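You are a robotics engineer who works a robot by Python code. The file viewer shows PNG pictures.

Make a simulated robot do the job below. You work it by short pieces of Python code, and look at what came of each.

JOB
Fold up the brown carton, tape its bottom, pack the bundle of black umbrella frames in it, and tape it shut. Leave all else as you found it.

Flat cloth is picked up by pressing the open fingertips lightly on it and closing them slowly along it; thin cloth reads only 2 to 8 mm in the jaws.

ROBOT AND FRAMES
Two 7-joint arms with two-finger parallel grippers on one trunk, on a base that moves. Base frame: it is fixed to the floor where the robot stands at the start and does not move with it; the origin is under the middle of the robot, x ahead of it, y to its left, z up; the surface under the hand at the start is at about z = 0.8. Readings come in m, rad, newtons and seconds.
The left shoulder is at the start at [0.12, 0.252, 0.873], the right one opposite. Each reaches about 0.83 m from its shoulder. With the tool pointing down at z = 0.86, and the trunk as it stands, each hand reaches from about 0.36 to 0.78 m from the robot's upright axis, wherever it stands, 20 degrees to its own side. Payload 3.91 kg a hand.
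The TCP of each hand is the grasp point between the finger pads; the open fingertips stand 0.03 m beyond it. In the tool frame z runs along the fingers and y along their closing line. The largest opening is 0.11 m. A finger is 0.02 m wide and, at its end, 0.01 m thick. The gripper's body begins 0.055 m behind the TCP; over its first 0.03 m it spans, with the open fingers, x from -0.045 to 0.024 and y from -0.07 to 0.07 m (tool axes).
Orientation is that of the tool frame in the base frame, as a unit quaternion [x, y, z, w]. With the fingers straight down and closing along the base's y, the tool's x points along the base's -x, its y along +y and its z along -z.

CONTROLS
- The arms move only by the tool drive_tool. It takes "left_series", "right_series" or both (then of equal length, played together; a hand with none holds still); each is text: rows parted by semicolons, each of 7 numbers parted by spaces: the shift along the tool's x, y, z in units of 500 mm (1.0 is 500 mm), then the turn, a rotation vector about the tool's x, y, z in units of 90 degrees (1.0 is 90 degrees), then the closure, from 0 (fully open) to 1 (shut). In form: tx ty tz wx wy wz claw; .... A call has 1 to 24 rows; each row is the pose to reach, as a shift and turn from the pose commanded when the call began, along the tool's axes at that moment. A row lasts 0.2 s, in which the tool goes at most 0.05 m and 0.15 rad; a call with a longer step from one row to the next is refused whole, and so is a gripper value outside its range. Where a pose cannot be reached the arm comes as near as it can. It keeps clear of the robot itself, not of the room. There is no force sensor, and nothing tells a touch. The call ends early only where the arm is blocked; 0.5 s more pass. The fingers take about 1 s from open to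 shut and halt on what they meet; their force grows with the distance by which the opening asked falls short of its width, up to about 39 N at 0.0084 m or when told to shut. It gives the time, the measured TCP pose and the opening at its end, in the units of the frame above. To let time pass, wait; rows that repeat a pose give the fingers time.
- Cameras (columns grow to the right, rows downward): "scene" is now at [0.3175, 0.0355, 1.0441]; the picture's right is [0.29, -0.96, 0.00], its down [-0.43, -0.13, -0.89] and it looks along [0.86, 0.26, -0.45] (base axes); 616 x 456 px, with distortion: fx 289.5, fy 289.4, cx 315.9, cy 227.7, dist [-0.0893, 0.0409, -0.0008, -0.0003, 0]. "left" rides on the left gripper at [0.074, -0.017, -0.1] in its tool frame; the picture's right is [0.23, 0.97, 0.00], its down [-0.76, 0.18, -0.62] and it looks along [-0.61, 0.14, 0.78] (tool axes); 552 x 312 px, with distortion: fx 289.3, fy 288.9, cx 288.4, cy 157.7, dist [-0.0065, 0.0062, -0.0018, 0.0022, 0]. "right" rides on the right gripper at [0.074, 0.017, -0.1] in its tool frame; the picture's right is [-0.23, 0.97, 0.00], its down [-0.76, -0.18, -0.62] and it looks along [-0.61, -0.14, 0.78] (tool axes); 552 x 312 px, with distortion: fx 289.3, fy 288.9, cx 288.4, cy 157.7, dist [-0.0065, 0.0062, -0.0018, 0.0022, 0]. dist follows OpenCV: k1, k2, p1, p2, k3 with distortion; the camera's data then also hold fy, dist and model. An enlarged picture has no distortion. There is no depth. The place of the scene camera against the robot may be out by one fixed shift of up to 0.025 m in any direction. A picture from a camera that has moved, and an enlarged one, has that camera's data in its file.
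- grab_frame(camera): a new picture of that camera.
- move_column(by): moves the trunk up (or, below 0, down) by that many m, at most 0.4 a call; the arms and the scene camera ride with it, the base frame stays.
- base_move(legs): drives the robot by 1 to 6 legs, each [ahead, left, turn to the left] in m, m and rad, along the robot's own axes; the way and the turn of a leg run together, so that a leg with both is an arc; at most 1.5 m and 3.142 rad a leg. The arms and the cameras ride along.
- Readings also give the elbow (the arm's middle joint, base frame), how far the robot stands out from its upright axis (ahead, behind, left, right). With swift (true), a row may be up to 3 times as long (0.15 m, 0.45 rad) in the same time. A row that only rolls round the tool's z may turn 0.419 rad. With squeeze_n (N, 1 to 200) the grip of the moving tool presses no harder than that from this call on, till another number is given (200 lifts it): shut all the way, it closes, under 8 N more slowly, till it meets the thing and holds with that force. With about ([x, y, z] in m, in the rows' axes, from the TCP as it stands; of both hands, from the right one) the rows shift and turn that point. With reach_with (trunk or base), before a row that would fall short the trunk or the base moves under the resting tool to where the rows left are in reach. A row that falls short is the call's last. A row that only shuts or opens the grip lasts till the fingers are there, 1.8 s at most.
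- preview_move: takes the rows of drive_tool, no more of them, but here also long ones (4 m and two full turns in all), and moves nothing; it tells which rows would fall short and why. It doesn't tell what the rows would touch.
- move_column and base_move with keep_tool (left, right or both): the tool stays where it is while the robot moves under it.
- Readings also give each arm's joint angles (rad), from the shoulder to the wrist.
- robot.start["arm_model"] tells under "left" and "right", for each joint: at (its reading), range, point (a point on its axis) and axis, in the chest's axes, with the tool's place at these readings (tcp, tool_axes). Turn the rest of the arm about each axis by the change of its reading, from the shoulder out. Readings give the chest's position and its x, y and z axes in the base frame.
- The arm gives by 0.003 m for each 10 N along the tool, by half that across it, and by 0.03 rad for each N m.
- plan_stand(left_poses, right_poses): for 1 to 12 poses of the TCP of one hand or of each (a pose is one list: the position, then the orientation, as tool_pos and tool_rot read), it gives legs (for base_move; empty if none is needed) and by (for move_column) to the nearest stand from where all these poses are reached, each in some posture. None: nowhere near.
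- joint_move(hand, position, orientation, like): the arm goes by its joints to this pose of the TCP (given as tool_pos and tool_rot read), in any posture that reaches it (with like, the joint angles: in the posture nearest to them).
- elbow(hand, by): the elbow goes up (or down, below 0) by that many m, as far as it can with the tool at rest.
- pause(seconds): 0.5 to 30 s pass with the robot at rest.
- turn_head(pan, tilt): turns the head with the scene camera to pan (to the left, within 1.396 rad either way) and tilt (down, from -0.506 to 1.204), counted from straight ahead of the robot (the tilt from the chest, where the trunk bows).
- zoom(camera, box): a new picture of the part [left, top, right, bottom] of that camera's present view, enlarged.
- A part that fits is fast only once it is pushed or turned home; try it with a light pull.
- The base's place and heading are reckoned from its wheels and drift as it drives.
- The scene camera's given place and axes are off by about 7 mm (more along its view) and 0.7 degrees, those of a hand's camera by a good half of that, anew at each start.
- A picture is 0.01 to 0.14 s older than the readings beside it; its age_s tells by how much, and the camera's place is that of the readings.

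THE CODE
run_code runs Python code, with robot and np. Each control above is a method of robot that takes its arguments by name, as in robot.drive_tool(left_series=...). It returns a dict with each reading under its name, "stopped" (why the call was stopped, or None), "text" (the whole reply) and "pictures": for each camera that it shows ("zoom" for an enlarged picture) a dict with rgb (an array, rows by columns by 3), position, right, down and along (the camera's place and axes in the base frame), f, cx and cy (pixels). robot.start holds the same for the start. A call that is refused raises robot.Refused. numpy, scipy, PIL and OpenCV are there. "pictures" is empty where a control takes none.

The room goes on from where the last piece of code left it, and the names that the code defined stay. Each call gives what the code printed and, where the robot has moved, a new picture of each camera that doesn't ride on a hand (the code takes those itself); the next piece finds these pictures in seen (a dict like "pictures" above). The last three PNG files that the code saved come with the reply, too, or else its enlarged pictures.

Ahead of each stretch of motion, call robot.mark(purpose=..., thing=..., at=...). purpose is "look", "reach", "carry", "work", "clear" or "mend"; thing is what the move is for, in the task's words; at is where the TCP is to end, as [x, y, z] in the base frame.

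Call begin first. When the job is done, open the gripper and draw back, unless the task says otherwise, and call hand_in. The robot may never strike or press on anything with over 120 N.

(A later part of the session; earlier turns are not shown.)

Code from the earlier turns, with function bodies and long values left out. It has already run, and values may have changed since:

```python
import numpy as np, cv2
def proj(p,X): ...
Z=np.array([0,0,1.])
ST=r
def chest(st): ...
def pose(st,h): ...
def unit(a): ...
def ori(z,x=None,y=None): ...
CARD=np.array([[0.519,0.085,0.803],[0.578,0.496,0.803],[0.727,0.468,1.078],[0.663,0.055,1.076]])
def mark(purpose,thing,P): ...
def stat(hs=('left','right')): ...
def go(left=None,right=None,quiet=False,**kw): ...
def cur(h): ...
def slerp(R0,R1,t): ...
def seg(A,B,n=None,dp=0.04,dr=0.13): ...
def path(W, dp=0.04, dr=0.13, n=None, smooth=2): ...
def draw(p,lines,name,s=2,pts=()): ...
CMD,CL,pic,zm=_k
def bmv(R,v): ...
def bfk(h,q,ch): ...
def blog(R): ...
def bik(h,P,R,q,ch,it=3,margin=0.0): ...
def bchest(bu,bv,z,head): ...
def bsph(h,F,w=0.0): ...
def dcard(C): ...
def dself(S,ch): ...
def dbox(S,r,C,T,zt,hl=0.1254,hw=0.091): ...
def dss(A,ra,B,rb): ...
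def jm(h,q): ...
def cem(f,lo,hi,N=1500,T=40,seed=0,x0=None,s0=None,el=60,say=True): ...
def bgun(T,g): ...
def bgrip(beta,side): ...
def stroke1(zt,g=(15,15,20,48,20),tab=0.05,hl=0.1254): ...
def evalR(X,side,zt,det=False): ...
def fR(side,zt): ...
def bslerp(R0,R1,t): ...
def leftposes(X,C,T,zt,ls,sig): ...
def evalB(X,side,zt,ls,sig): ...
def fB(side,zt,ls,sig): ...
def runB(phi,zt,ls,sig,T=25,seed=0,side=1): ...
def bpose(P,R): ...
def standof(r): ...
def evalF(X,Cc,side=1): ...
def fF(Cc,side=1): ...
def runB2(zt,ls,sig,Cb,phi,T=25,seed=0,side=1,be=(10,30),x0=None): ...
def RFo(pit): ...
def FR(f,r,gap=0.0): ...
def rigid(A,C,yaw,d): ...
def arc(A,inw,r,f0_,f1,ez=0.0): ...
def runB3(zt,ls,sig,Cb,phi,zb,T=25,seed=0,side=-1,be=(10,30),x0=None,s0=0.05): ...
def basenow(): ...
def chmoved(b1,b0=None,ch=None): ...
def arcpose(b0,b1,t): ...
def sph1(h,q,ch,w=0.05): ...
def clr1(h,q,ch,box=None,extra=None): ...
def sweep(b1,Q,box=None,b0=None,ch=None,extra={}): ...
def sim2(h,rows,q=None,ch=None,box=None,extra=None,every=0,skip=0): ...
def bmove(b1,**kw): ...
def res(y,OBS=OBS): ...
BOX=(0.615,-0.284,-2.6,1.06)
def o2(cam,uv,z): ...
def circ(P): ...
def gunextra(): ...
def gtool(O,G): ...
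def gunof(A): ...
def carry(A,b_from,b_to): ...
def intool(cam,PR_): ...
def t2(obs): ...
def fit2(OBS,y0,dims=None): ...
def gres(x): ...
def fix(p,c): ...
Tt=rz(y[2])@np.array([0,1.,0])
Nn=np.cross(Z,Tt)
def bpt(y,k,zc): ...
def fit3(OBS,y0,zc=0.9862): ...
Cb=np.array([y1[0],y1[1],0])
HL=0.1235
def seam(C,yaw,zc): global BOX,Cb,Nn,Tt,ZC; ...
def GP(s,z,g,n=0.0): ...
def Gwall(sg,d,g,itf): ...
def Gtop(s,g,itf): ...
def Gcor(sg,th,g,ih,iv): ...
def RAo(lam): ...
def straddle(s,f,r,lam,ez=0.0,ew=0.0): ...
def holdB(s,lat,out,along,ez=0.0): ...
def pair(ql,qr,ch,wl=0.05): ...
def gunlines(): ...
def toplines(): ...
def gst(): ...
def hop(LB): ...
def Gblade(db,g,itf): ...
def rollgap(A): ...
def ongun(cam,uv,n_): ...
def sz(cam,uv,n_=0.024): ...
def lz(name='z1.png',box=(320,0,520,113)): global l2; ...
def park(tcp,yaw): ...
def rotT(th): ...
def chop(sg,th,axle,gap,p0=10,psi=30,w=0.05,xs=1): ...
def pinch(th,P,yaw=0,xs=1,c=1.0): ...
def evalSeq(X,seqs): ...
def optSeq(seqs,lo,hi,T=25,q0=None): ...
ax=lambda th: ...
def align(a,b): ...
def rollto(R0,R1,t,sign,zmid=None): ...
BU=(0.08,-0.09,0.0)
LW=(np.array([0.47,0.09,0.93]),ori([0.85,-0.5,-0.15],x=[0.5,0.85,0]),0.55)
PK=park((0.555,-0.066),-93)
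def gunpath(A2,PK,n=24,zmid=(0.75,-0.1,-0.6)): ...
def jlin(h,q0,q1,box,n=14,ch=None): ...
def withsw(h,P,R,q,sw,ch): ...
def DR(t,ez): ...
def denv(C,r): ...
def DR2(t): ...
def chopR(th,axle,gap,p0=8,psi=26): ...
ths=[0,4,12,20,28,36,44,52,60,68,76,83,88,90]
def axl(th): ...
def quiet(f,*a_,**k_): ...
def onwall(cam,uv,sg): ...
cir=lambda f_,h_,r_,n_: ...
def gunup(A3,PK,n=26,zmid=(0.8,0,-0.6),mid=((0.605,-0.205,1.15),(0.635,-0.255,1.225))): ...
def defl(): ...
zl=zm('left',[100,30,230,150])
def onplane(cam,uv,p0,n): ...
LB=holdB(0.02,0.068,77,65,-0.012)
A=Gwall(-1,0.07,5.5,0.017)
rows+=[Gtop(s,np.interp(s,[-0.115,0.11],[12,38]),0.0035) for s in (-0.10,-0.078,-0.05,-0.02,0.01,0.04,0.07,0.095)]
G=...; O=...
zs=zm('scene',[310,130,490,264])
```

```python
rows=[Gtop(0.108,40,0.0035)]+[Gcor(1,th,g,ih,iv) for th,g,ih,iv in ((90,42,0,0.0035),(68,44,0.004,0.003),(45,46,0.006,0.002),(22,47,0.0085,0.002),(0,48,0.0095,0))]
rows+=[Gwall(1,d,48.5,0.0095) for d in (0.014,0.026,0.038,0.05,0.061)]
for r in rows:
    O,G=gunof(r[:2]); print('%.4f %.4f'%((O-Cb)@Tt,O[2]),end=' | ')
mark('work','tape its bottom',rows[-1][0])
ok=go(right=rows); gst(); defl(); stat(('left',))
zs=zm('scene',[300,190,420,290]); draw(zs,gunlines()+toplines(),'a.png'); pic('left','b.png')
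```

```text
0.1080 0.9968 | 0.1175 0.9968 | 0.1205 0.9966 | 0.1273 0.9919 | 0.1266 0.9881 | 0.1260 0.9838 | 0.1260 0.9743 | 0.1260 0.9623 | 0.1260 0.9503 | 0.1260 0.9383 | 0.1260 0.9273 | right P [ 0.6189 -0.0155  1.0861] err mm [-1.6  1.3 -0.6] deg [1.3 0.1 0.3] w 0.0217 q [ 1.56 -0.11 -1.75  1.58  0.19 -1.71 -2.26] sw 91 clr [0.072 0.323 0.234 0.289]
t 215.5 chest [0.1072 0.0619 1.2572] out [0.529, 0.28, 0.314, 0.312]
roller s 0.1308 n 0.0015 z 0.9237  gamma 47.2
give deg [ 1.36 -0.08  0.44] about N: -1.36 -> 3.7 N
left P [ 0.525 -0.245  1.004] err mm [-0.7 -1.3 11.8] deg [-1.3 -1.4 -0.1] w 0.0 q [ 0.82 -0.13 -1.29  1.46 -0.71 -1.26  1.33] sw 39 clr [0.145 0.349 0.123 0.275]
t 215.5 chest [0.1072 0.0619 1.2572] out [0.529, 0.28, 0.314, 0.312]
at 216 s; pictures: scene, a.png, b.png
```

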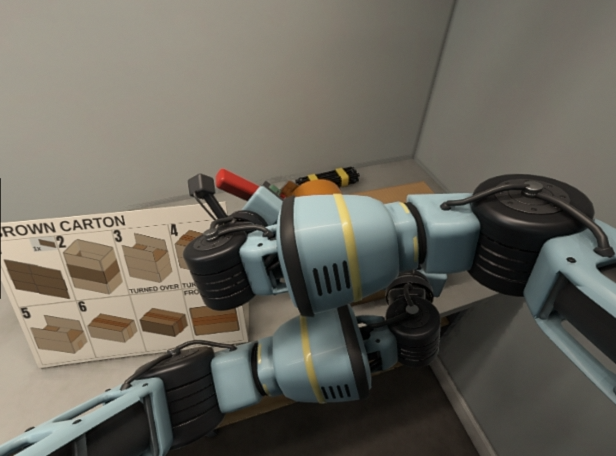

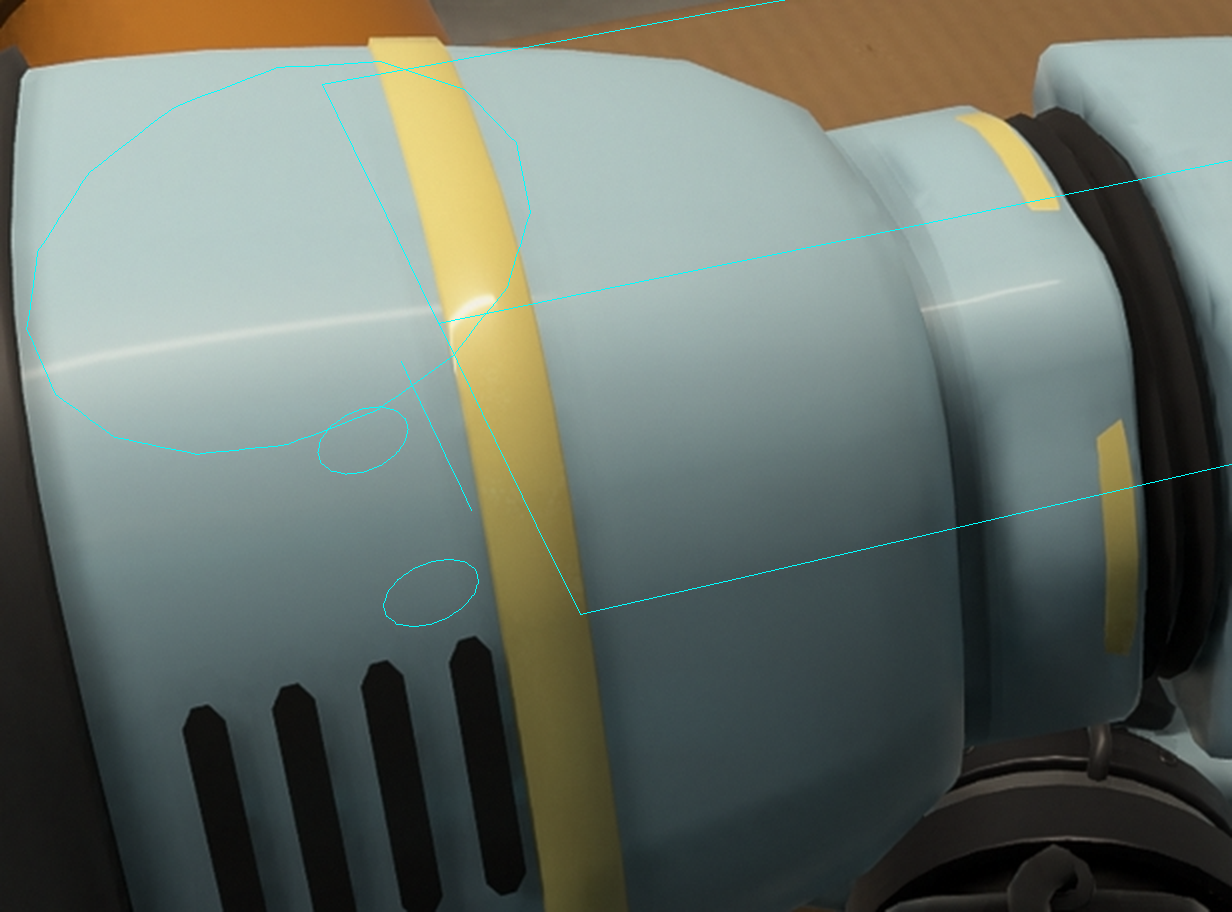

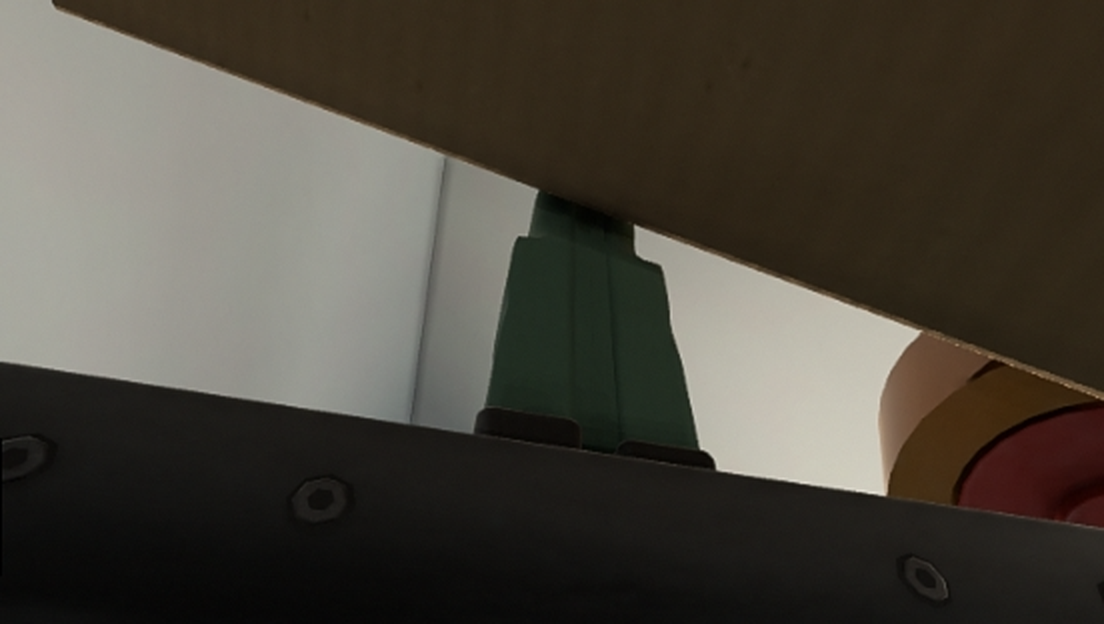

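```python
pr=pic('right'); draw(pr,toplines(),'a.png')
zs=zm('scene',[370,160,470,235]); draw(zs,toplines(),'b.png')
pl=pic('left'); draw(pl,toplines()+gunlines(),'c.png')
```

```text
at 216 s; pictures: a.png, b.png, c.png
```

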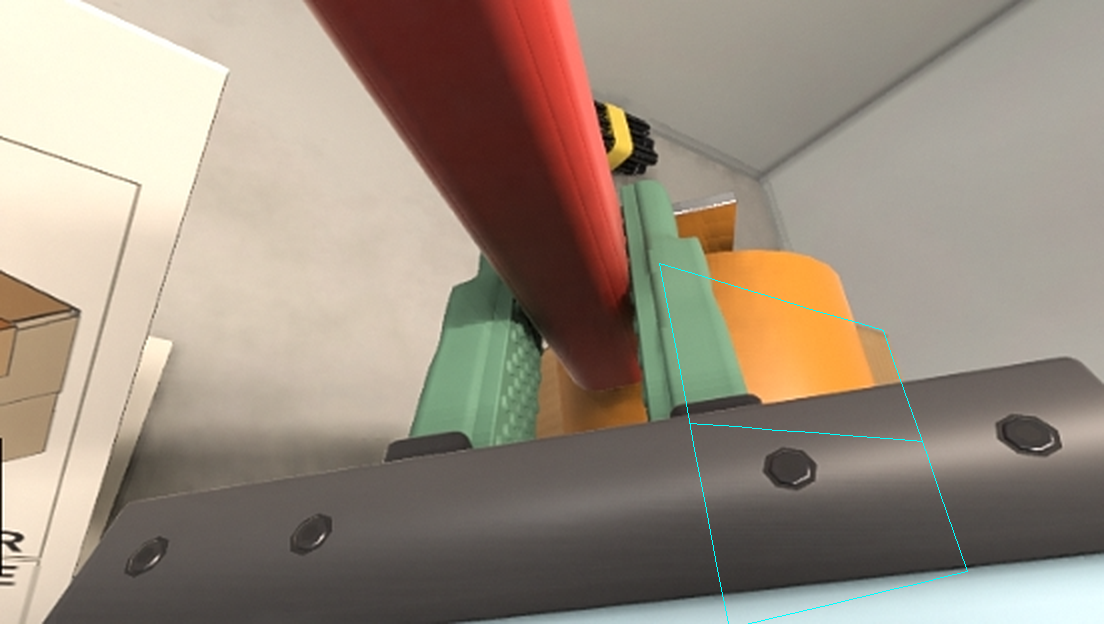

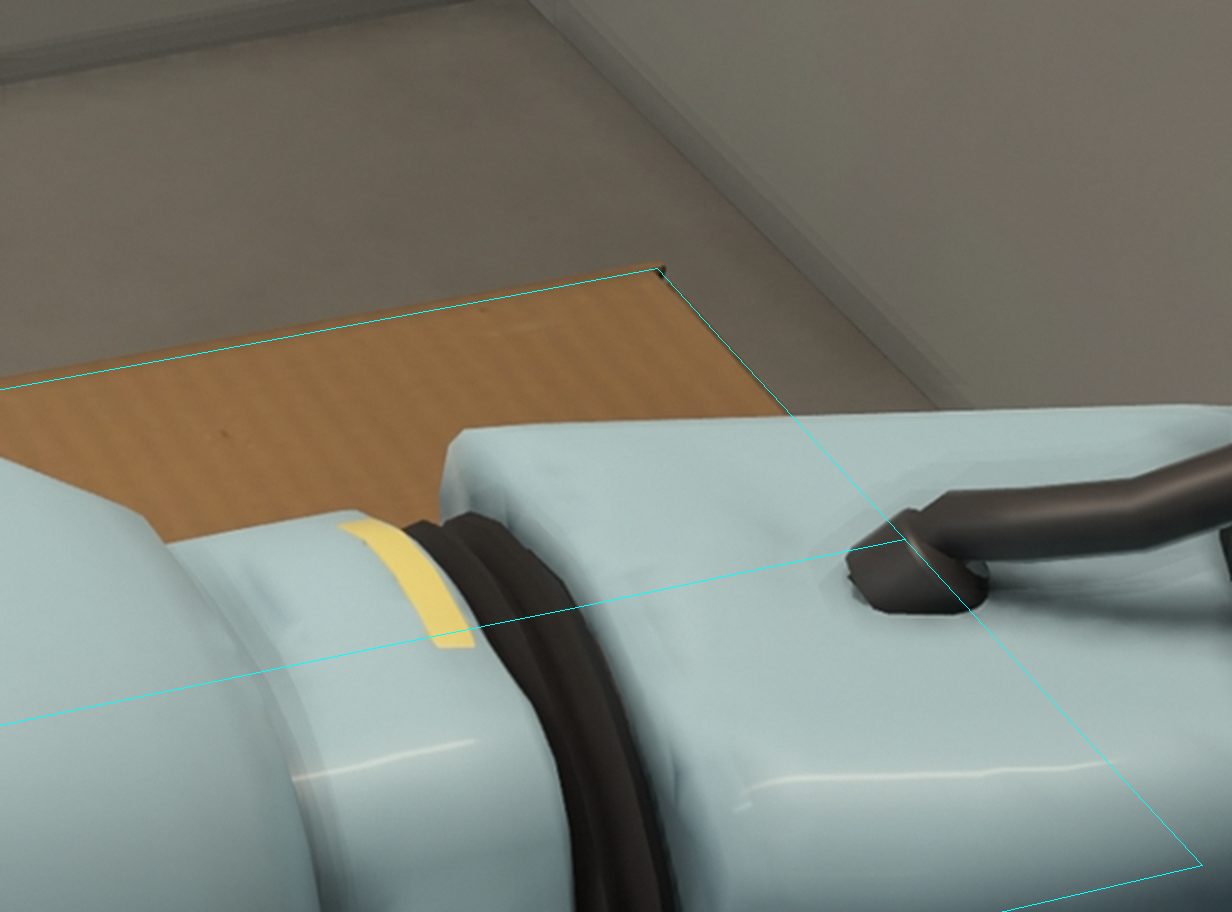

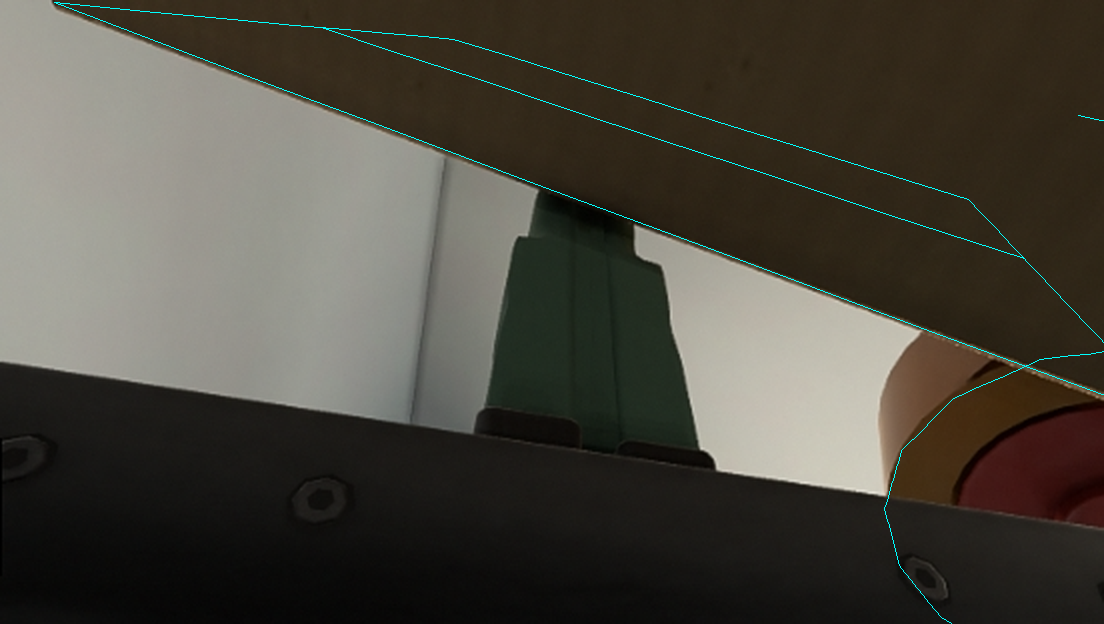

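```python
Cn=Cb-0.0035*Tt; seam(Cn[:2],-1.7,0.9868)
A=cur('left'); LB=holdB(0.097,0.064,77,65,-0.012)
rl=[A,(A[0]+0.016*Z,A[1],1.0),((A[0]+LB[0])/2+0.02*Z,A[1],1.0),(LB[0]+0.016*Z,LB[1],1.0),LB]
R1=Gwall(1,0.060,48.5,-0.005)
QL=sim2('left',rl,box=BOX); print([pair(q,np.array(ST['right_joint angles']),chest(ST),0.0) for q in QL])
mark('work','brown carton',LB[0])
ok=go(left=rl,right=[R1]); gst(); defl()
pl=pic('left'); draw(pl,toplines()+gunlines(),'a.png')
X=Cb+Tt*(HL+0.01)+Z*0.955; print(proj(pl,X))
```

```text
left n 5 [card wall table box self joint] [ 0.135  0.351  0.117 -0.013  0.119  0.271] err 0.0002 end q [ 0.76  0.08 -1.27  1.73 -0.67 -1.31  1.27] sw 40
[array([0.024, 0.072]), array([0.013, 0.071]), array([0.009, 0.058]), array([0.016, 0.04 ]), array([0.029, 0.046])]
left P [ 0.5314 -0.1689  1.0027] err mm [-0.5  1.4 10.5] deg [-1.2 -1.4  0.1] w 0.0 q [ 0.76  0.09 -1.28  1.75 -0.68 -1.31  1.28] sw 41 clr [0.132 0.424 0.115 0.495]
right P [ 0.62   -0.0067  1.088 ] err mm [-0.8 -0.9  0.3] deg [ 0.5  0.2 -0. ] w 0.0217 q [ 1.56 -0.14 -1.75  1.55  0.2  -1.72 -2.27] sw 91 clr [0.07  0.333 0.236 0.258]
t 217.0 chest [0.1065 0.0616 1.2576] out [0.527, 0.28, 0.319, 0.314]
roller s 0.1409 n 0.0014 z 0.9275  gamma 48.0
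give deg [ 0.56 -0.05  0.15] about N: -0.56 -> 1.5 N
[[410.1675  29.0647]]
at 217 s; pictures: scene, a.png
```

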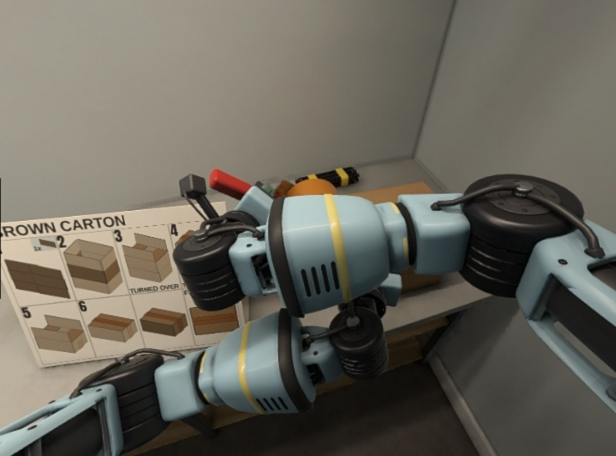

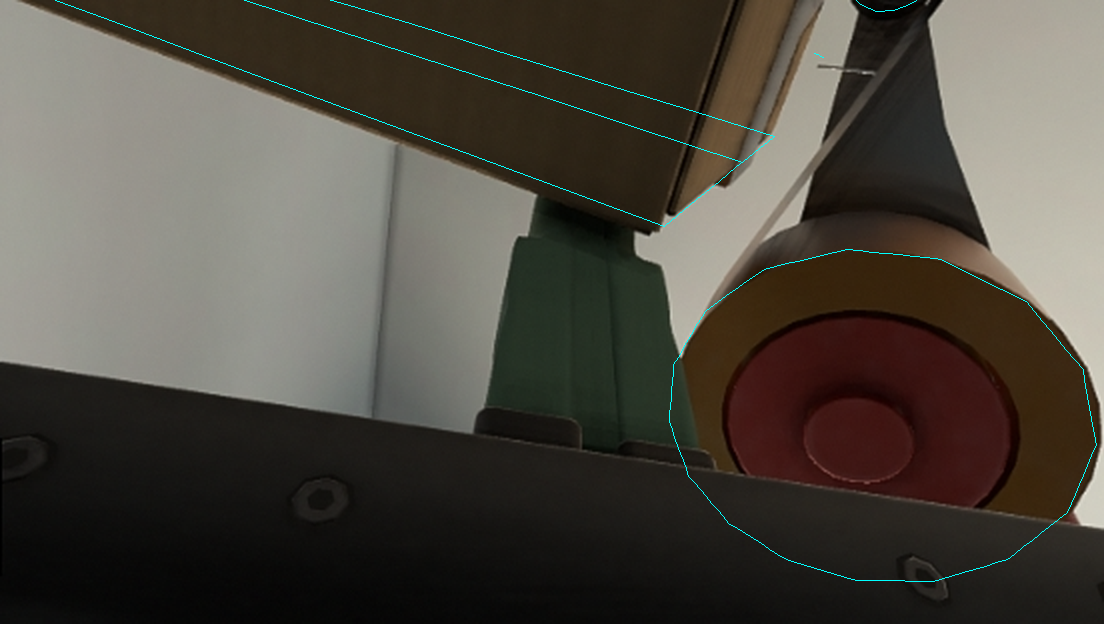

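```python
zl=zm('left',[320,0,500,125]); draw(zl,[],'a.png'); draw(zl,toplines()+gunlines(),'b.png')
```

```text
at 217 s; pictures: a.png, b.png
```

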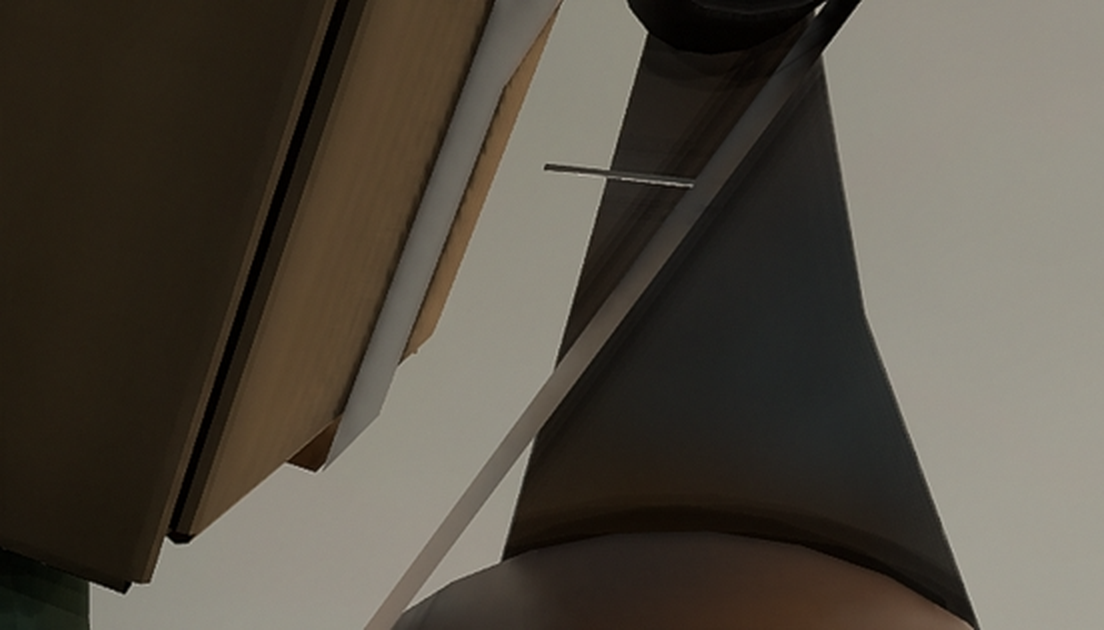

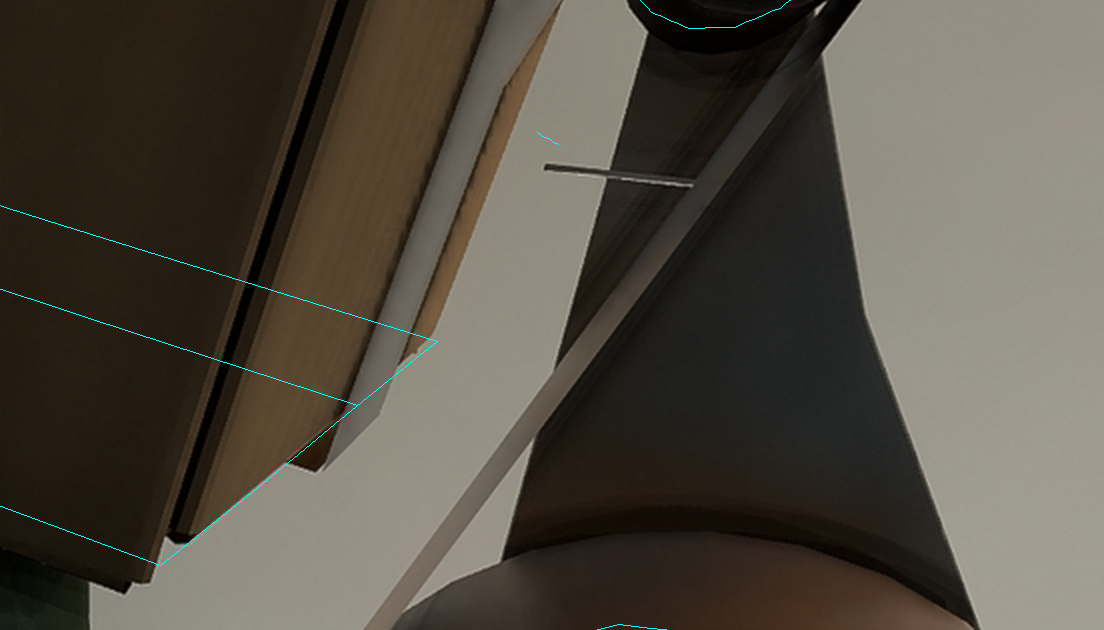

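```python
rows=[Gwall(1,0.050,48.5,0.008),Gwall(1,0.060,48,0.0095),Gwall(1,0.06,41,0.0085),Gblade(0.034,36,0.0085),Gblade(0.0335,31,0.0085)]
mark('work','tape its bottom',rows[-1][0])
ok=go(right=rows); gst(); defl()
zl=zm('left',[320,0,500,125]); draw(zl,[],'a.png')
```

```text
right P [ 0.6165 -0.0657  1.1261] err mm [-2.4  4.2  1.6] deg [ 2.3 -0.3  0.4] w 0.0217 q [ 1.56  0.12 -1.57  1.78  0.26 -1.6  -2.16] sw 84 clr [0.114 0.249 0.292 0.403]
t 218.4 chest [0.1069 0.0619 1.257 ] out [0.546, 0.28, 0.32, 0.321]
roller s 0.1426 n 0.0012 z 0.9299  gamma 28.7
give deg [ 2.36 -0.5   0.61] about N: -2.38 -> 6.5 N
at 218 s; pictures: scene, a.png
```

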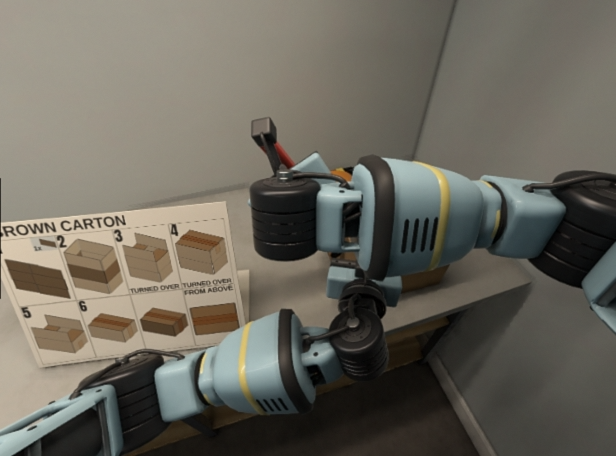

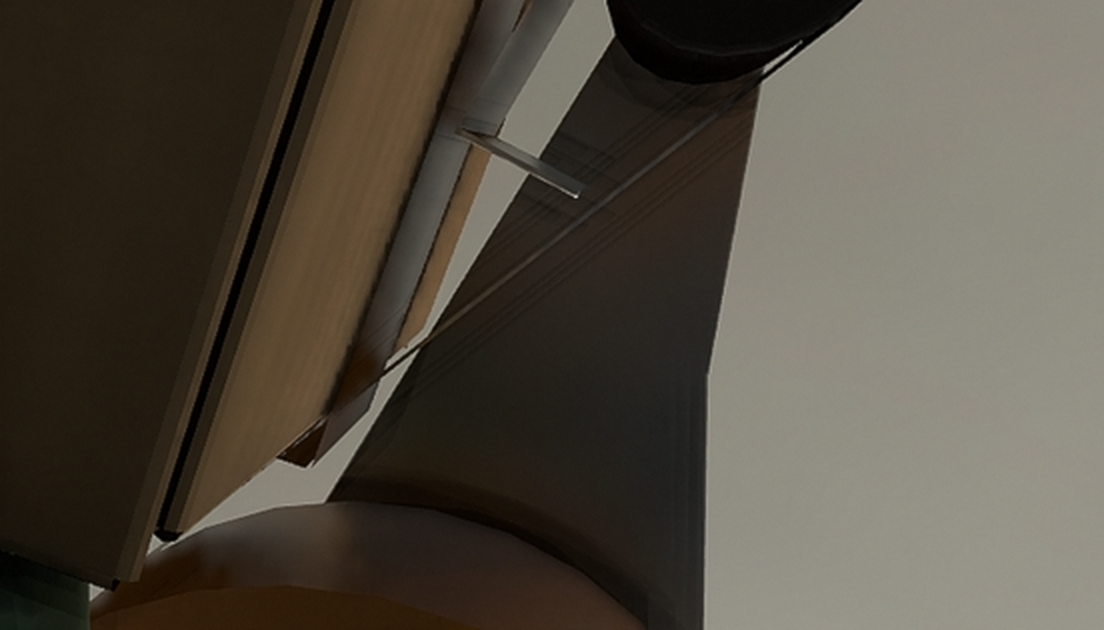

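```python
A=cur('right'); W1=(A[0]+0.026*Tt+0.012*Z,A[1],1.0)
mark('clear','tape gun',W1[0])
ok=go(right=[W1]); gst()
zl=zm('left',[320,0,500,125]); draw(zl,[],'a.png')
```

```text
right P [ 0.619  -0.0443  1.1357] err mm [-0.6 -0.4 -0.8] deg [ 0.2 -0.2 -0.2] w 0.0217 q [ 1.58  0.04 -1.57  1.73  0.27 -1.65 -2.17] sw 84 clr [0.106 0.274 0.301 0.358]
t 219.9 chest [0.1069 0.062  1.2584] out [0.541, 0.28, 0.32, 0.312]
roller s 0.1569 n 0.0001 z 0.9423  gamma 30.8
at 220 s; pictures: scene, a.png
```

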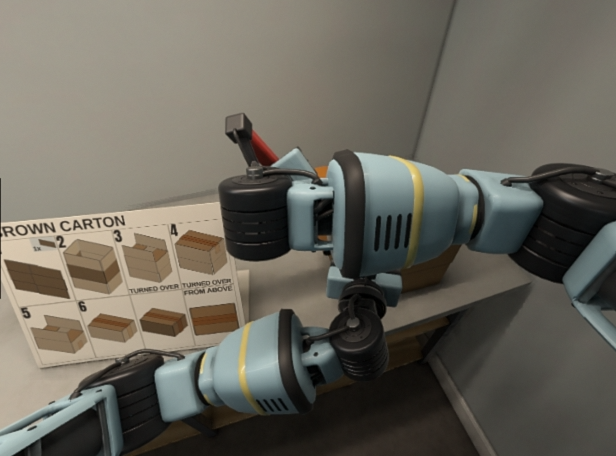

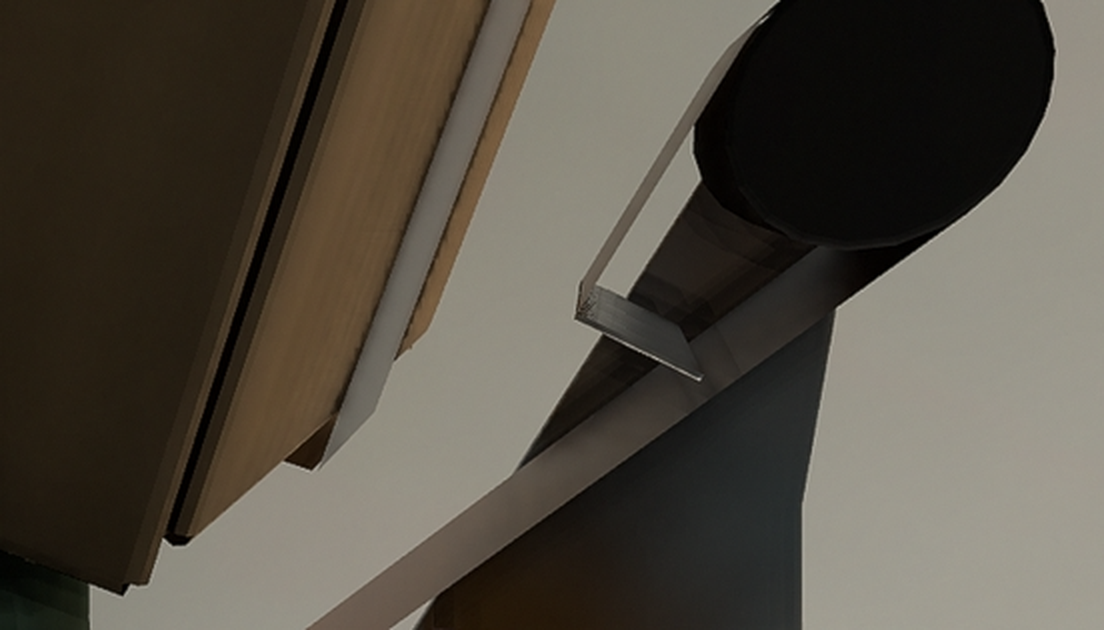

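```python
A=cur('right'); A3b=Gtop(0.06,24,-0.045)
rr=path([A,(A[0]+0.105*Z+0.004*Tt,A[1],1.0),A3b])
L0=cur('left'); Lpre=(L0[0]-0.075*L0[1][:,2]+0.012*Z,L0[1],1.0)
rl=path([L0,(L0[0]+0.02*Z-0.01*L0[1][:,2],L0[1],1.0),Lpre],n=len(rr))
QR=sim2('right',rr,box=BOX,extra=gunextra(),every=1); QL=sim2('left',rl,box=BOX); ch=chest(ST)
print(np.array([pair(a,b,ch,0.0) for a,b in zip(QL,QR)]).T)
sweep(BU,{'left':QL[-1],'right':QR[-1]},BOX,extra={'right':gunextra()})
b1=basenow(); chU=chmoved(BU); A3=carry(A3b,b1,BU); LU=carry(Lpre,b1,BU); print(A3[0],LU[0])
U=gunup(A3,PK,n=28,mid=((0.605,-0.19,1.15),(0.62,-0.205,1.22)))[::-1][1:]
r2=U+seg(U[-1],PK,4)
l2=path([LU,(np.array([0.455,0.0,0.98]),slerp(LU[1],LW[1],0.5),0.8),LW],n=14)
Q2=sim2('right',r2[:-3],q=QR[-1],ch=chU,box=BOX,extra=gunextra()); Q2l=sim2('left',l2,q=QL[-1],ch=chU,box=BOX)
print(np.array([pair(Q2l[min(i,13)],b,chU) for i,b in enumerate(Q2)]).min(0))
```

```text
0 [ 1.63  0.03 -1.51  1.74  0.33 -1.67 -2.22] sw 84 [0.114 0.274 0.15  0.007 0.159 0.333] e 0.0000
1 [ 1.68  0.03 -1.46  1.74  0.39 -1.69 -2.26] sw 84 [0.136 0.273 0.185 0.013 0.151 0.314] e 0.0000
2 [ 1.72  0.08 -1.4   1.76  0.44 -1.69 -2.3 ] sw 84 [0.16  0.258 0.212 0.028 0.143 0.317] e 0.0000
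3 [ 1.72  0.17 -1.37  1.81  0.46 -1.66 -2.32] sw 82 [0.191 0.229 0.219 0.032 0.149 0.352] e 0.0000
4 [ 1.7   0.27 -1.34  1.86  0.48 -1.61 -2.33] sw 81 [0.221 0.199 0.218 0.031 0.162 0.402] e 0.0000
5 [ 1.68  0.37 -1.31  1.89  0.51 -1.55 -2.35] sw 79 [0.243 0.172 0.217 0.03  0.177 0.461] e 0.0000
right n 6 [card wall table box self joint] [0.114 0.172 0.15  0.007 0.143 0.314] err 0.0000 end q [ 1.68  0.37 -1.31  1.89  0.51 -1.55 -2.35] sw 79
left n 6 [card wall table box self joint] [0.137 0.428 0.112 0.    0.071 0.489] err 0.0000 end q [ 0.69  0.12 -1.34  1.98 -0.73 -1.5   1.18] sw 37
[[0.089 0.112 0.138 0.155 0.159 0.169]
 [0.055 0.063 0.07  0.08  0.098 0.122]]
left sweep [card wall table box self joint] [0.148 0.42  0.112 0.034 0.071 0.51 ] end [ 0.476 -0.143  1.019]
right sweep [card wall table box self joint] [0.197 0.126 0.217 0.03  0.177 0.461] end [ 0.626 -0.117  1.247]
[ 0.6257 -0.117   1.247 ] [ 0.4761 -0.1427  1.0194]
right n 29 [card wall table box self joint] [0.051 0.088 0.061 0.018 0.098 0.065] err 0.0000 end q [ 0.58 -0.24 -0.6   1.58 -0.23 -1.67  0.59] sw 4
left n 14 [card wall table box self joint] [0.074 0.441 0.083 0.042 0.073 0.3  ] err 0.0000 end q [ 1.    1.03 -1.83  2.11 -1.09 -0.84  0.51] sw 101
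[0.092 0.11 ]
at 220 s; pictures: none, as the robot has not moved
```

```python
mark('carry','tape gun',PK[0])
ok=go(left=rl,right=rr)
if ok:
    bmove(BU); stat()
    ps=pic('scene'); draw(ps,toplines()+[list(CARD)+[CARD[0]]],'a.png')
```

```text
left P [ 0.4661 -0.1343  1.019 ] err mm [-1.   1.5 -0.4] deg [-0.2  0.1  0.1] w 0.0 q [ 0.69  0.12 -1.36  1.98 -0.73 -1.51  1.19] sw 37 clr [0.141 0.456 0.106 0.497]
right P [ 0.6148 -0.165   1.2444] err mm [-1.3 -0.4 -2.6] deg [ 0.1 -0.   0.2] w 0.0217 q [ 1.69  0.37 -1.31  1.9   0.52 -1.55 -2.34] sw 80 clr [0.238 0.171 0.397 0.461]
t 222.1 chest [0.1078 0.0603 1.2575] out [0.58, 0.28, 0.33, 0.41]
stopped None base [ 0.086 -0.09  -0.02 ]
left P [ 0.4773 -0.1431  1.0196] err mm [0. 0. 0.] deg [0. 0. 0.] w 0.0 q [ 0.69  0.12 -1.36  1.98 -0.73 -1.51  1.19] sw 37 clr [0.231 0.415 0.163 0.497]
right P [ 0.6281 -0.1191  1.2465] err mm [0. 0. 0.] deg [0. 0. 0.] w 0.0217 q [ 1.69  0.37 -1.31  1.9   0.52 -1.54 -2.34] sw 80 clr [0.23  0.122 0.377 0.462]
t 224.2 chest [ 0.0741 -0.0849  1.2577] out [0.58, 0.28, 0.331, 0.409]
at 224 s; pictures: scene, a.png
```

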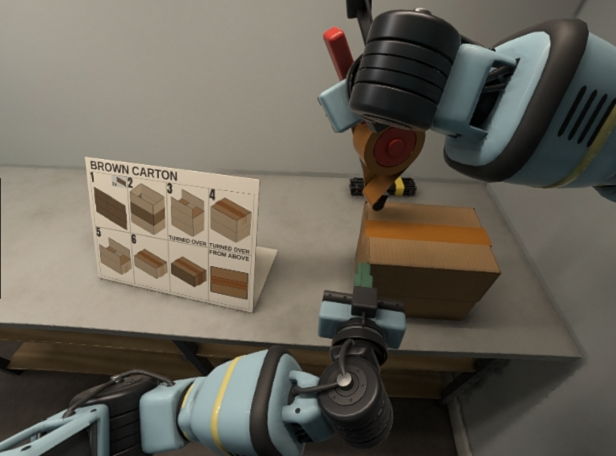

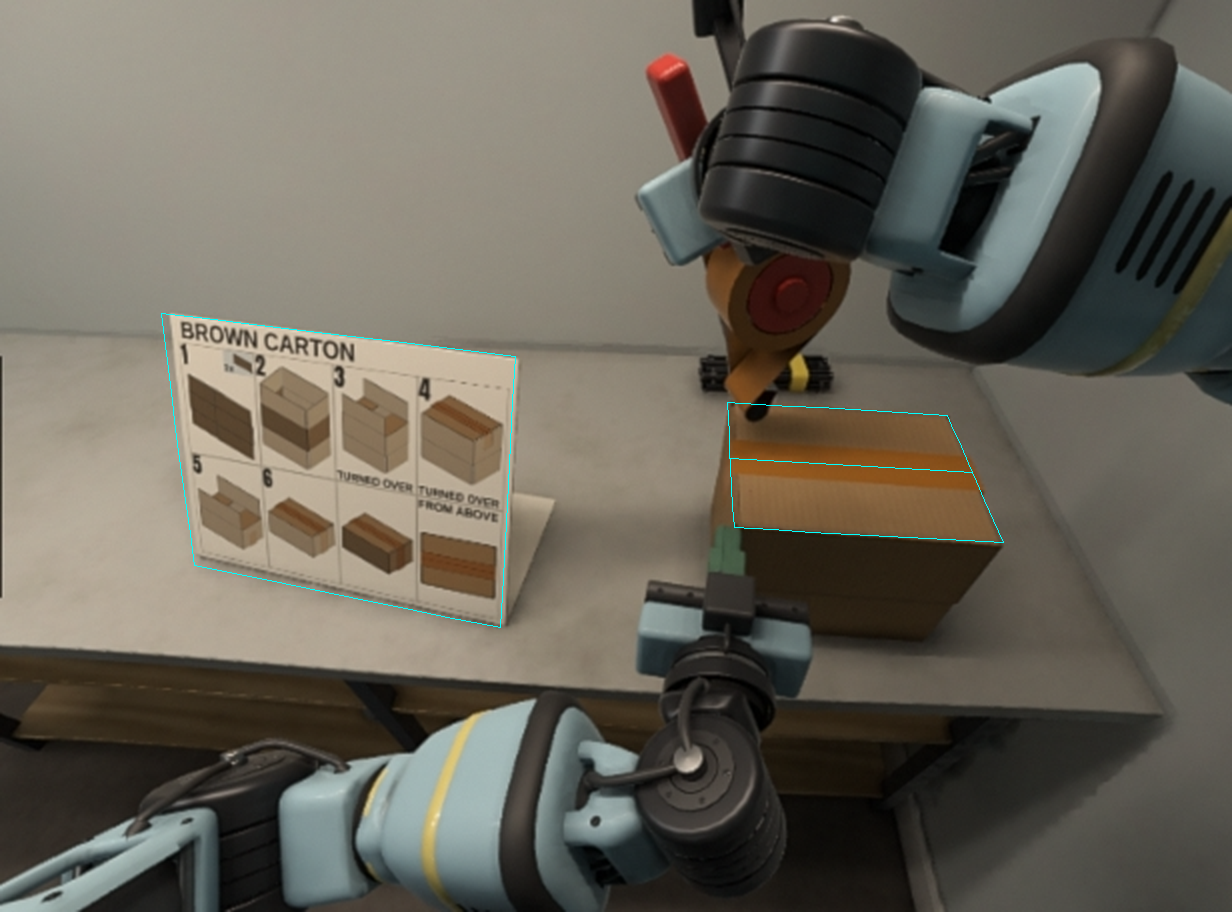

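```python
A3=cur('right'); LU=cur('left'); ch=chest(ST)
U=gunup(A3,PK,n=28,mid=((0.605,-0.19,1.15),(0.62,-0.205,1.22)))[::-1][1:]
PKu=(PK[0]+[0,0,0.004],PK[1],1.0)
r2=U+[(PK[0]+[0.002,0,0.08],PK[1],1.0),(PK[0]+[0.001,0,0.042],PK[1],1.0),(PK[0]+[0,0,0.014],PK[1],1.0),(PK[0],PK[1],1.0)]
l2=path([LU,(np.array([0.455,0.0,0.98]),slerp(LU[1],LW[1],0.5),0.8),LW],n=14)
Q2=sim2('right',r2[:-2],box=BOX,extra=gunextra()); Q2l=sim2('left',l2,box=BOX)
pp_=np.array([pair(Q2l[min(i,13)],b,ch) for i,b in enumerate(Q2)]).min(0); print(pp_)
assert pp_.min()>0.04
mark('carry','tape gun',PK[0])
ok=go(left=l2,right=r2[:14])
if ok: ok=go(right=r2[14:])
pr=pic('right','a.png')
print(ths); print([np.round(axl(t),4) for t in (0,30,60,90)])
print(chop(1,0,axl(0),0.014,6)); print(chopR(0,axl(0),0.014,6,29))
```

```text
right n 30 [card wall table box self joint] [0.051 0.087 0.013 0.016 0.091 0.056] err 0.0000 end q [ 0.53 -0.21 -0.63  1.51 -0.23 -1.55  0.63] sw 4
left n 14 [card wall table box self joint] [0.074 0.441 0.083 0.041 0.071 0.285] err 0.0000 end q [ 1.01  1.04 -1.85  2.12 -1.1  -0.86  0.51] sw 102
[0.072 0.111]
left P [0.4699 0.0891 0.9303] err mm [-0.1 -0.9  0.3] deg [ 0.2 -0.1  0.2] w 0.049 q [ 1.    1.03 -1.85  2.12 -1.09 -0.86  0.51] sw 102 clr [0.13  0.61  0.078 0.398]
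right P [ 0.6142 -0.1998  1.194 ] err mm [0.1 1.1 1.6] deg [-0.3  0.2  0. ] w 0.0217 q [ 1.21  0.34 -0.79  1.99  0.35 -1.84 -0.91] sw 48 clr [0.285 0.127 0.248 0.169]
t 228.0 chest [ 0.0718 -0.086   1.2593] out [0.567, 0.28, 0.593, 0.414]
right P [ 0.5523 -0.0671  0.8375] err mm [-2.7 -1.1  1.4] deg [0.2 0.1 0.5] w 0.0217 q [ 0.55 -0.13 -0.74  1.42 -0.14 -1.45  0.74] sw 12 clr [0.074 0.251 0.071 0.272]
t 232.1 chest [ 0.0718 -0.086   1.2591] out [0.491, 0.28, 0.593, 0.314]
[0, 4, 12, 20, 28, 36, 44, 52, 60, 68, 76, 83, 88, 90]
[array([ 0.6189, -0.283 ,  0.931 ]), array([ 0.6189, -0.283 ,  0.9712]), array([ 0.6189, -0.283 ,  0.955 ]), array([ 0.6189, -0.283 ,  0.893 ])]
(array([ 0.5979, -0.1211,  0.9337]), array([[ 0.5227,  0.1045,  0.8461],
       [ 0.8509, -0.0031, -0.5253],
       [-0.0523,  0.9945, -0.0905]]), 0.5454545454545454)
(array([ 0.5929, -0.4431,  0.9332]), array([[-0.1045, -0.456 ,  0.8838],
       [ 0.0031,  0.8885,  0.4588],
       [-0.9945,  0.0507, -0.0914]]), 1.0)
at 232 s; pictures: scene, a.png
```

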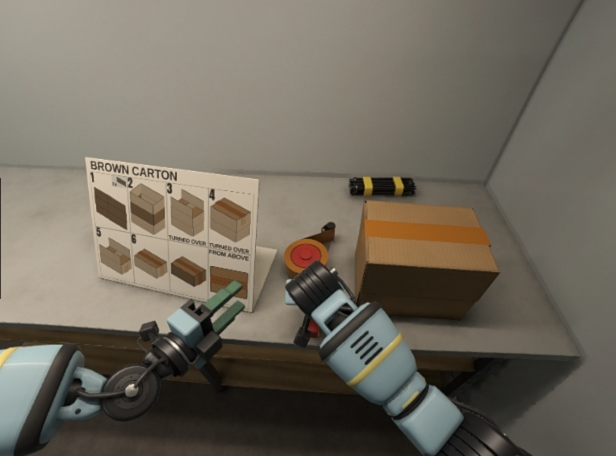

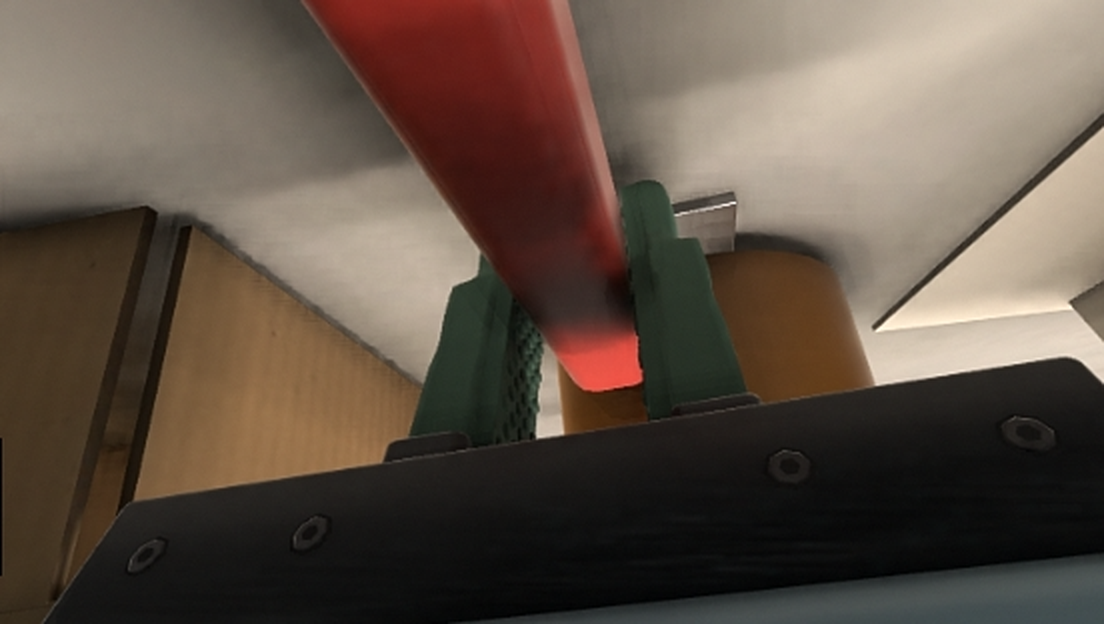

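```python
PK2=pose(ST,'right'); PK2cmd=cur('right'); bPK2=basenow()
y0=[Cb[0],Cb[1],BOX[2],90,90,0]
pts=[bpt(y0,k,0.988) for k in ('Fc+','Fc-','Nc+','Nc-')]
zs=zm('scene',[350,185,510,305]); draw(zs,[],'a.png',2,pts=pts)
```

```text
at 232 s; pictures: a.png
```

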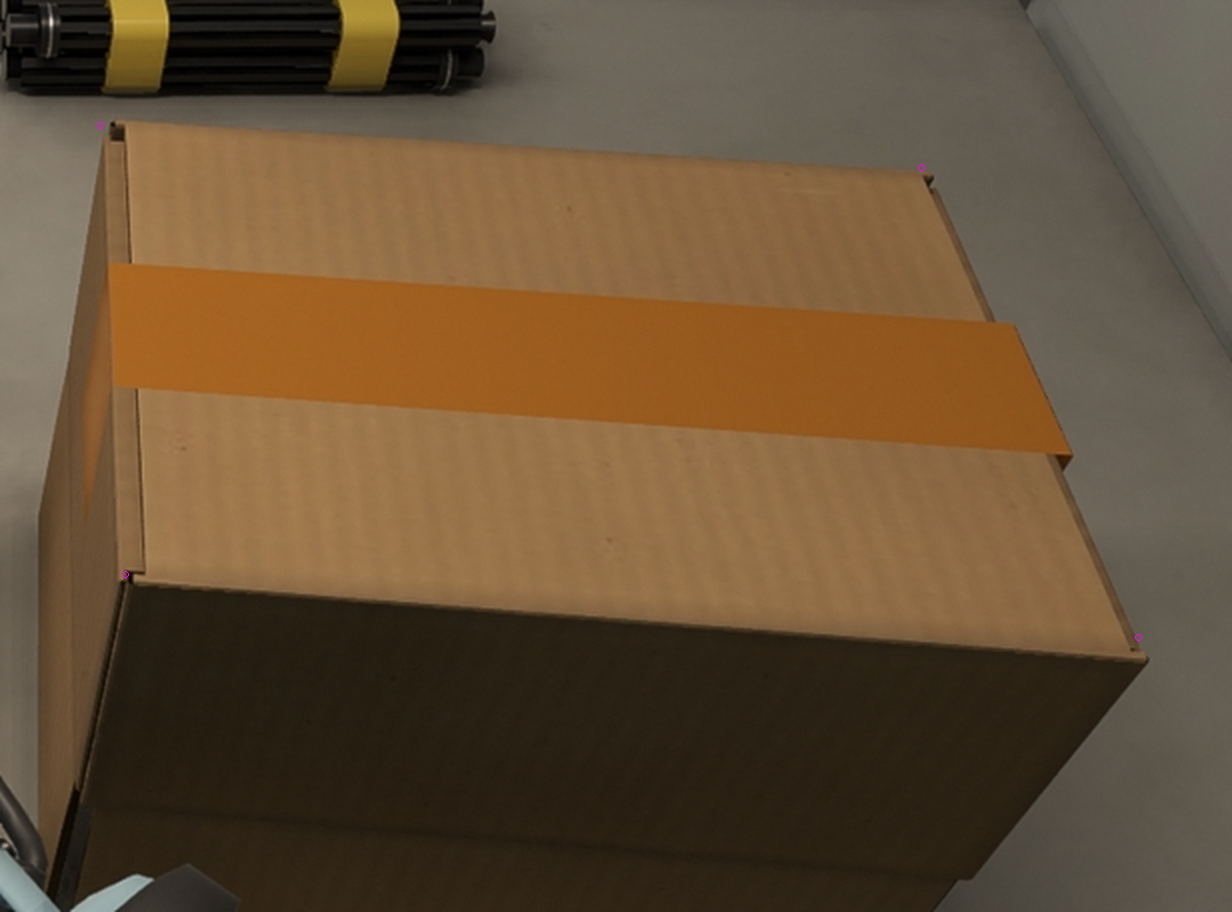

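```python
y=fit3([(zs,'Fc+',(113,124)),(zs,'Nc+',(130,580)),(zs,'Fc-',(932,177)),(zs,'Nc-',(1146,658))],y0,0.9875)
seam(y[:2],y[2],0.9868)
CR=chopR(0,axl(0),0.014,6,29); CLp=chop(1,0,axl(0),0.014,6); print(CR[0],CLp[0])
def Rzx(z,x): return ori(unit(np.array(z,float)),x=np.array(x,float))
A=cur('right'); A=(A[0],A[1],0.5)
Wr=[A,(A[0]-0.03*A[1][:,2],A[1],0.45),(np.array([0.512,-0.07,0.936]),A[1],0.46),(np.array([0.52,-0.10,1.012]),Rzx([0.49,0.03,-0.87],[-0.87,-0.04,-0.49]),0.49),
    (np.array([0.548,-0.18,1.05]),Rzx([0.52,0.07,-0.85],[-0.85,-0.09,-0.52]),0.55),(np.array([0.585,-0.32,1.054]),Rzx([0.58,0.16,-0.8],[-0.78,-0.18,-0.6]),0.7),
    (np.array([0.594,-0.42,1.035]),Rzx([0.64,0.29,-0.71],[-0.65,-0.28,-0.70]),0.92),(CR[0]+[0.004,-0.006,0.067],Rzx([0.73,0.38,-0.58],[-0.52,-0.25,-0.82]),1.0),CR]
rr=[A]+path(Wr,smooth=1)
L0=cur('left'); Wl=[L0,(np.array([0.515,-0.05,0.933]),slerp(L0[1],CLp[1],0.6),0.55),(np.array([0.548,-0.097,0.934]),CLp[1],CLp[2]),CLp]
l_=path(Wl,n=9); rl=[L0]*(len(rr)-9)+l_
QR=sim2('right',rr,box=BOX,every=2,skip=2); QL=sim2('left',rl,box=BOX); ch=chest(ST)
print(np.array([pair(a,b,ch)[0] for a,b in zip(QL,QR)]))
```

```text
[ 0.6163 -0.2847 -2.701  90.     90.      0.0005] rms 0.8
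[ 0.5874 -0.4443  0.9332] [ 0.598  -0.1225  0.9337]
0 [ 0.56 -0.14 -0.74  1.4  -0.15 -1.44  0.75] sw 12 [0.073 0.239 0.004 0.017 0.106 0.266] e 0.0001
2 [ 0.54 -0.13 -0.75  1.67 -0.16 -1.69  0.72] sw 11 [0.109 0.238 0.075 0.027 0.096 0.27 ] e 0.0000
4 [ 0.6  -0.13 -0.71  1.86 -0.12 -1.89  0.64] sw 12 [0.148 0.238 0.149 0.032 0.109 0.115] e 0.0000
6 [ 0.63 -0.11 -0.54  1.99 -0.08 -1.98  0.43] sw 9 [0.194 0.235 0.181 0.018 0.131 0.03 ] e 0.0001
8 [ 0.63 -0.06 -0.31  2.06  0.   -1.97  0.19] sw 5 [0.248 0.229 0.178 0.033 0.154 0.041] e 0.0000
10 [ 0.62  0.06 -0.13  2.06  0.19 -1.9   0.03] sw 6 [0.311 0.197 0.177 0.036 0.191 0.11 ] e 0.0000
12 [ 0.58  0.18  0.07  2.01  0.42 -1.77 -0.17] sw 8 [0.385 0.149 0.187 0.03  0.224 0.236] e 0.0000
14 [ 0.48  0.27  0.27  1.91  0.69 -1.56 -0.46] sw 9 [0.462 0.083 0.194 0.013 0.244 0.447] e 0.0001
16 [ 0.34  0.2   0.41  1.83  0.91 -1.28 -0.74] sw 7 [0.484 0.05  0.138 0.01  0.219 0.605] e 0.0001
18 [ 0.26  0.1   0.49  1.71  1.18 -1.07 -1.06] sw 2 [0.482 0.047 0.074 0.008 0.191 0.504] e 0.0001
right n 20 [card wall table box self joint] [0.109 0.047 0.043 0.006 0.096 0.03 ] err 0.0001 end q [ 0.25  0.06  0.52  1.61  1.35 -1.02 -1.27] sw -0
left n 20 [card wall table box self joint] [0.051 0.423 0.067 0.014 0.18  0.401] err 0.0000 end q [ 1.1   0.36 -1.71  1.56 -0.81 -0.8   0.43] sw 80
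[0.069 0.066 0.078 0.103 0.131 0.168 0.206 0.243 0.28  0.315 0.349 0.358
 0.366 0.374 0.374 0.356 0.332 0.309 0.295 0.286]
at 232 s; pictures: none, as the robot has not moved
```

```python
Wr[6]=(np.array([0.594,-0.43,1.043]),Wr[6][1],0.92); Wr[7]=(CR[0]+[0.004,-0.009,0.07],Wr[7][1],1.0)
rr=[A]+path(Wr,smooth=1); rl=[L0]*(len(rr)-9)+l_
QR=sim2('right',rr,box=BOX,skip=2)
mark('reach','brown carton',CR[0])
ok=go(left=rl,right=rr)
pr=pic('right'); pl=pic('left')
def walllines(sg,d):
    c=Cb+Tt*sg*HL+Z*(ZC+0.0015); return [[c+Nn*0.024,c+Nn*0.024-Z*d,c-Nn*0.024-Z*d,c-Nn*0.024]]
draw(pr,toplines()+walllines(-1,0.06),'a.png'); draw(pl,toplines()+walllines(1,0.06),'b.png')
```

```text
right n 20 [card wall table box self joint] [0.11  0.046 0.043 0.006 0.096 0.03 ] err 0.0002 end q [ 0.25  0.06  0.52  1.61  1.35 -1.02 -1.27] sw -0
left P [ 0.599  -0.122   0.9355] err mm [0.9 0.5 1.8] deg [ 0.  -0.2  0.1] w 0.0499 q [ 1.11  0.35 -1.72  1.56 -0.8  -0.8   0.42] sw 80 clr [0.053 0.475 0.059 0.755]
right P [ 0.5878 -0.4432  0.9333] err mm [0.4 1.1 0.1] deg [ 0.1 -0.1  0.1] w 0.0 q [ 0.2   0.17  0.4   1.62  1.46 -0.89 -1.24] sw 10 clr [0.484 0.052 0.04  0.57 ]
t 237.1 chest [ 0.0745 -0.0852  1.2573] out [0.548, 0.28, 0.407, 0.5]
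at 237 s; pictures: scene, a.png, b.png
```

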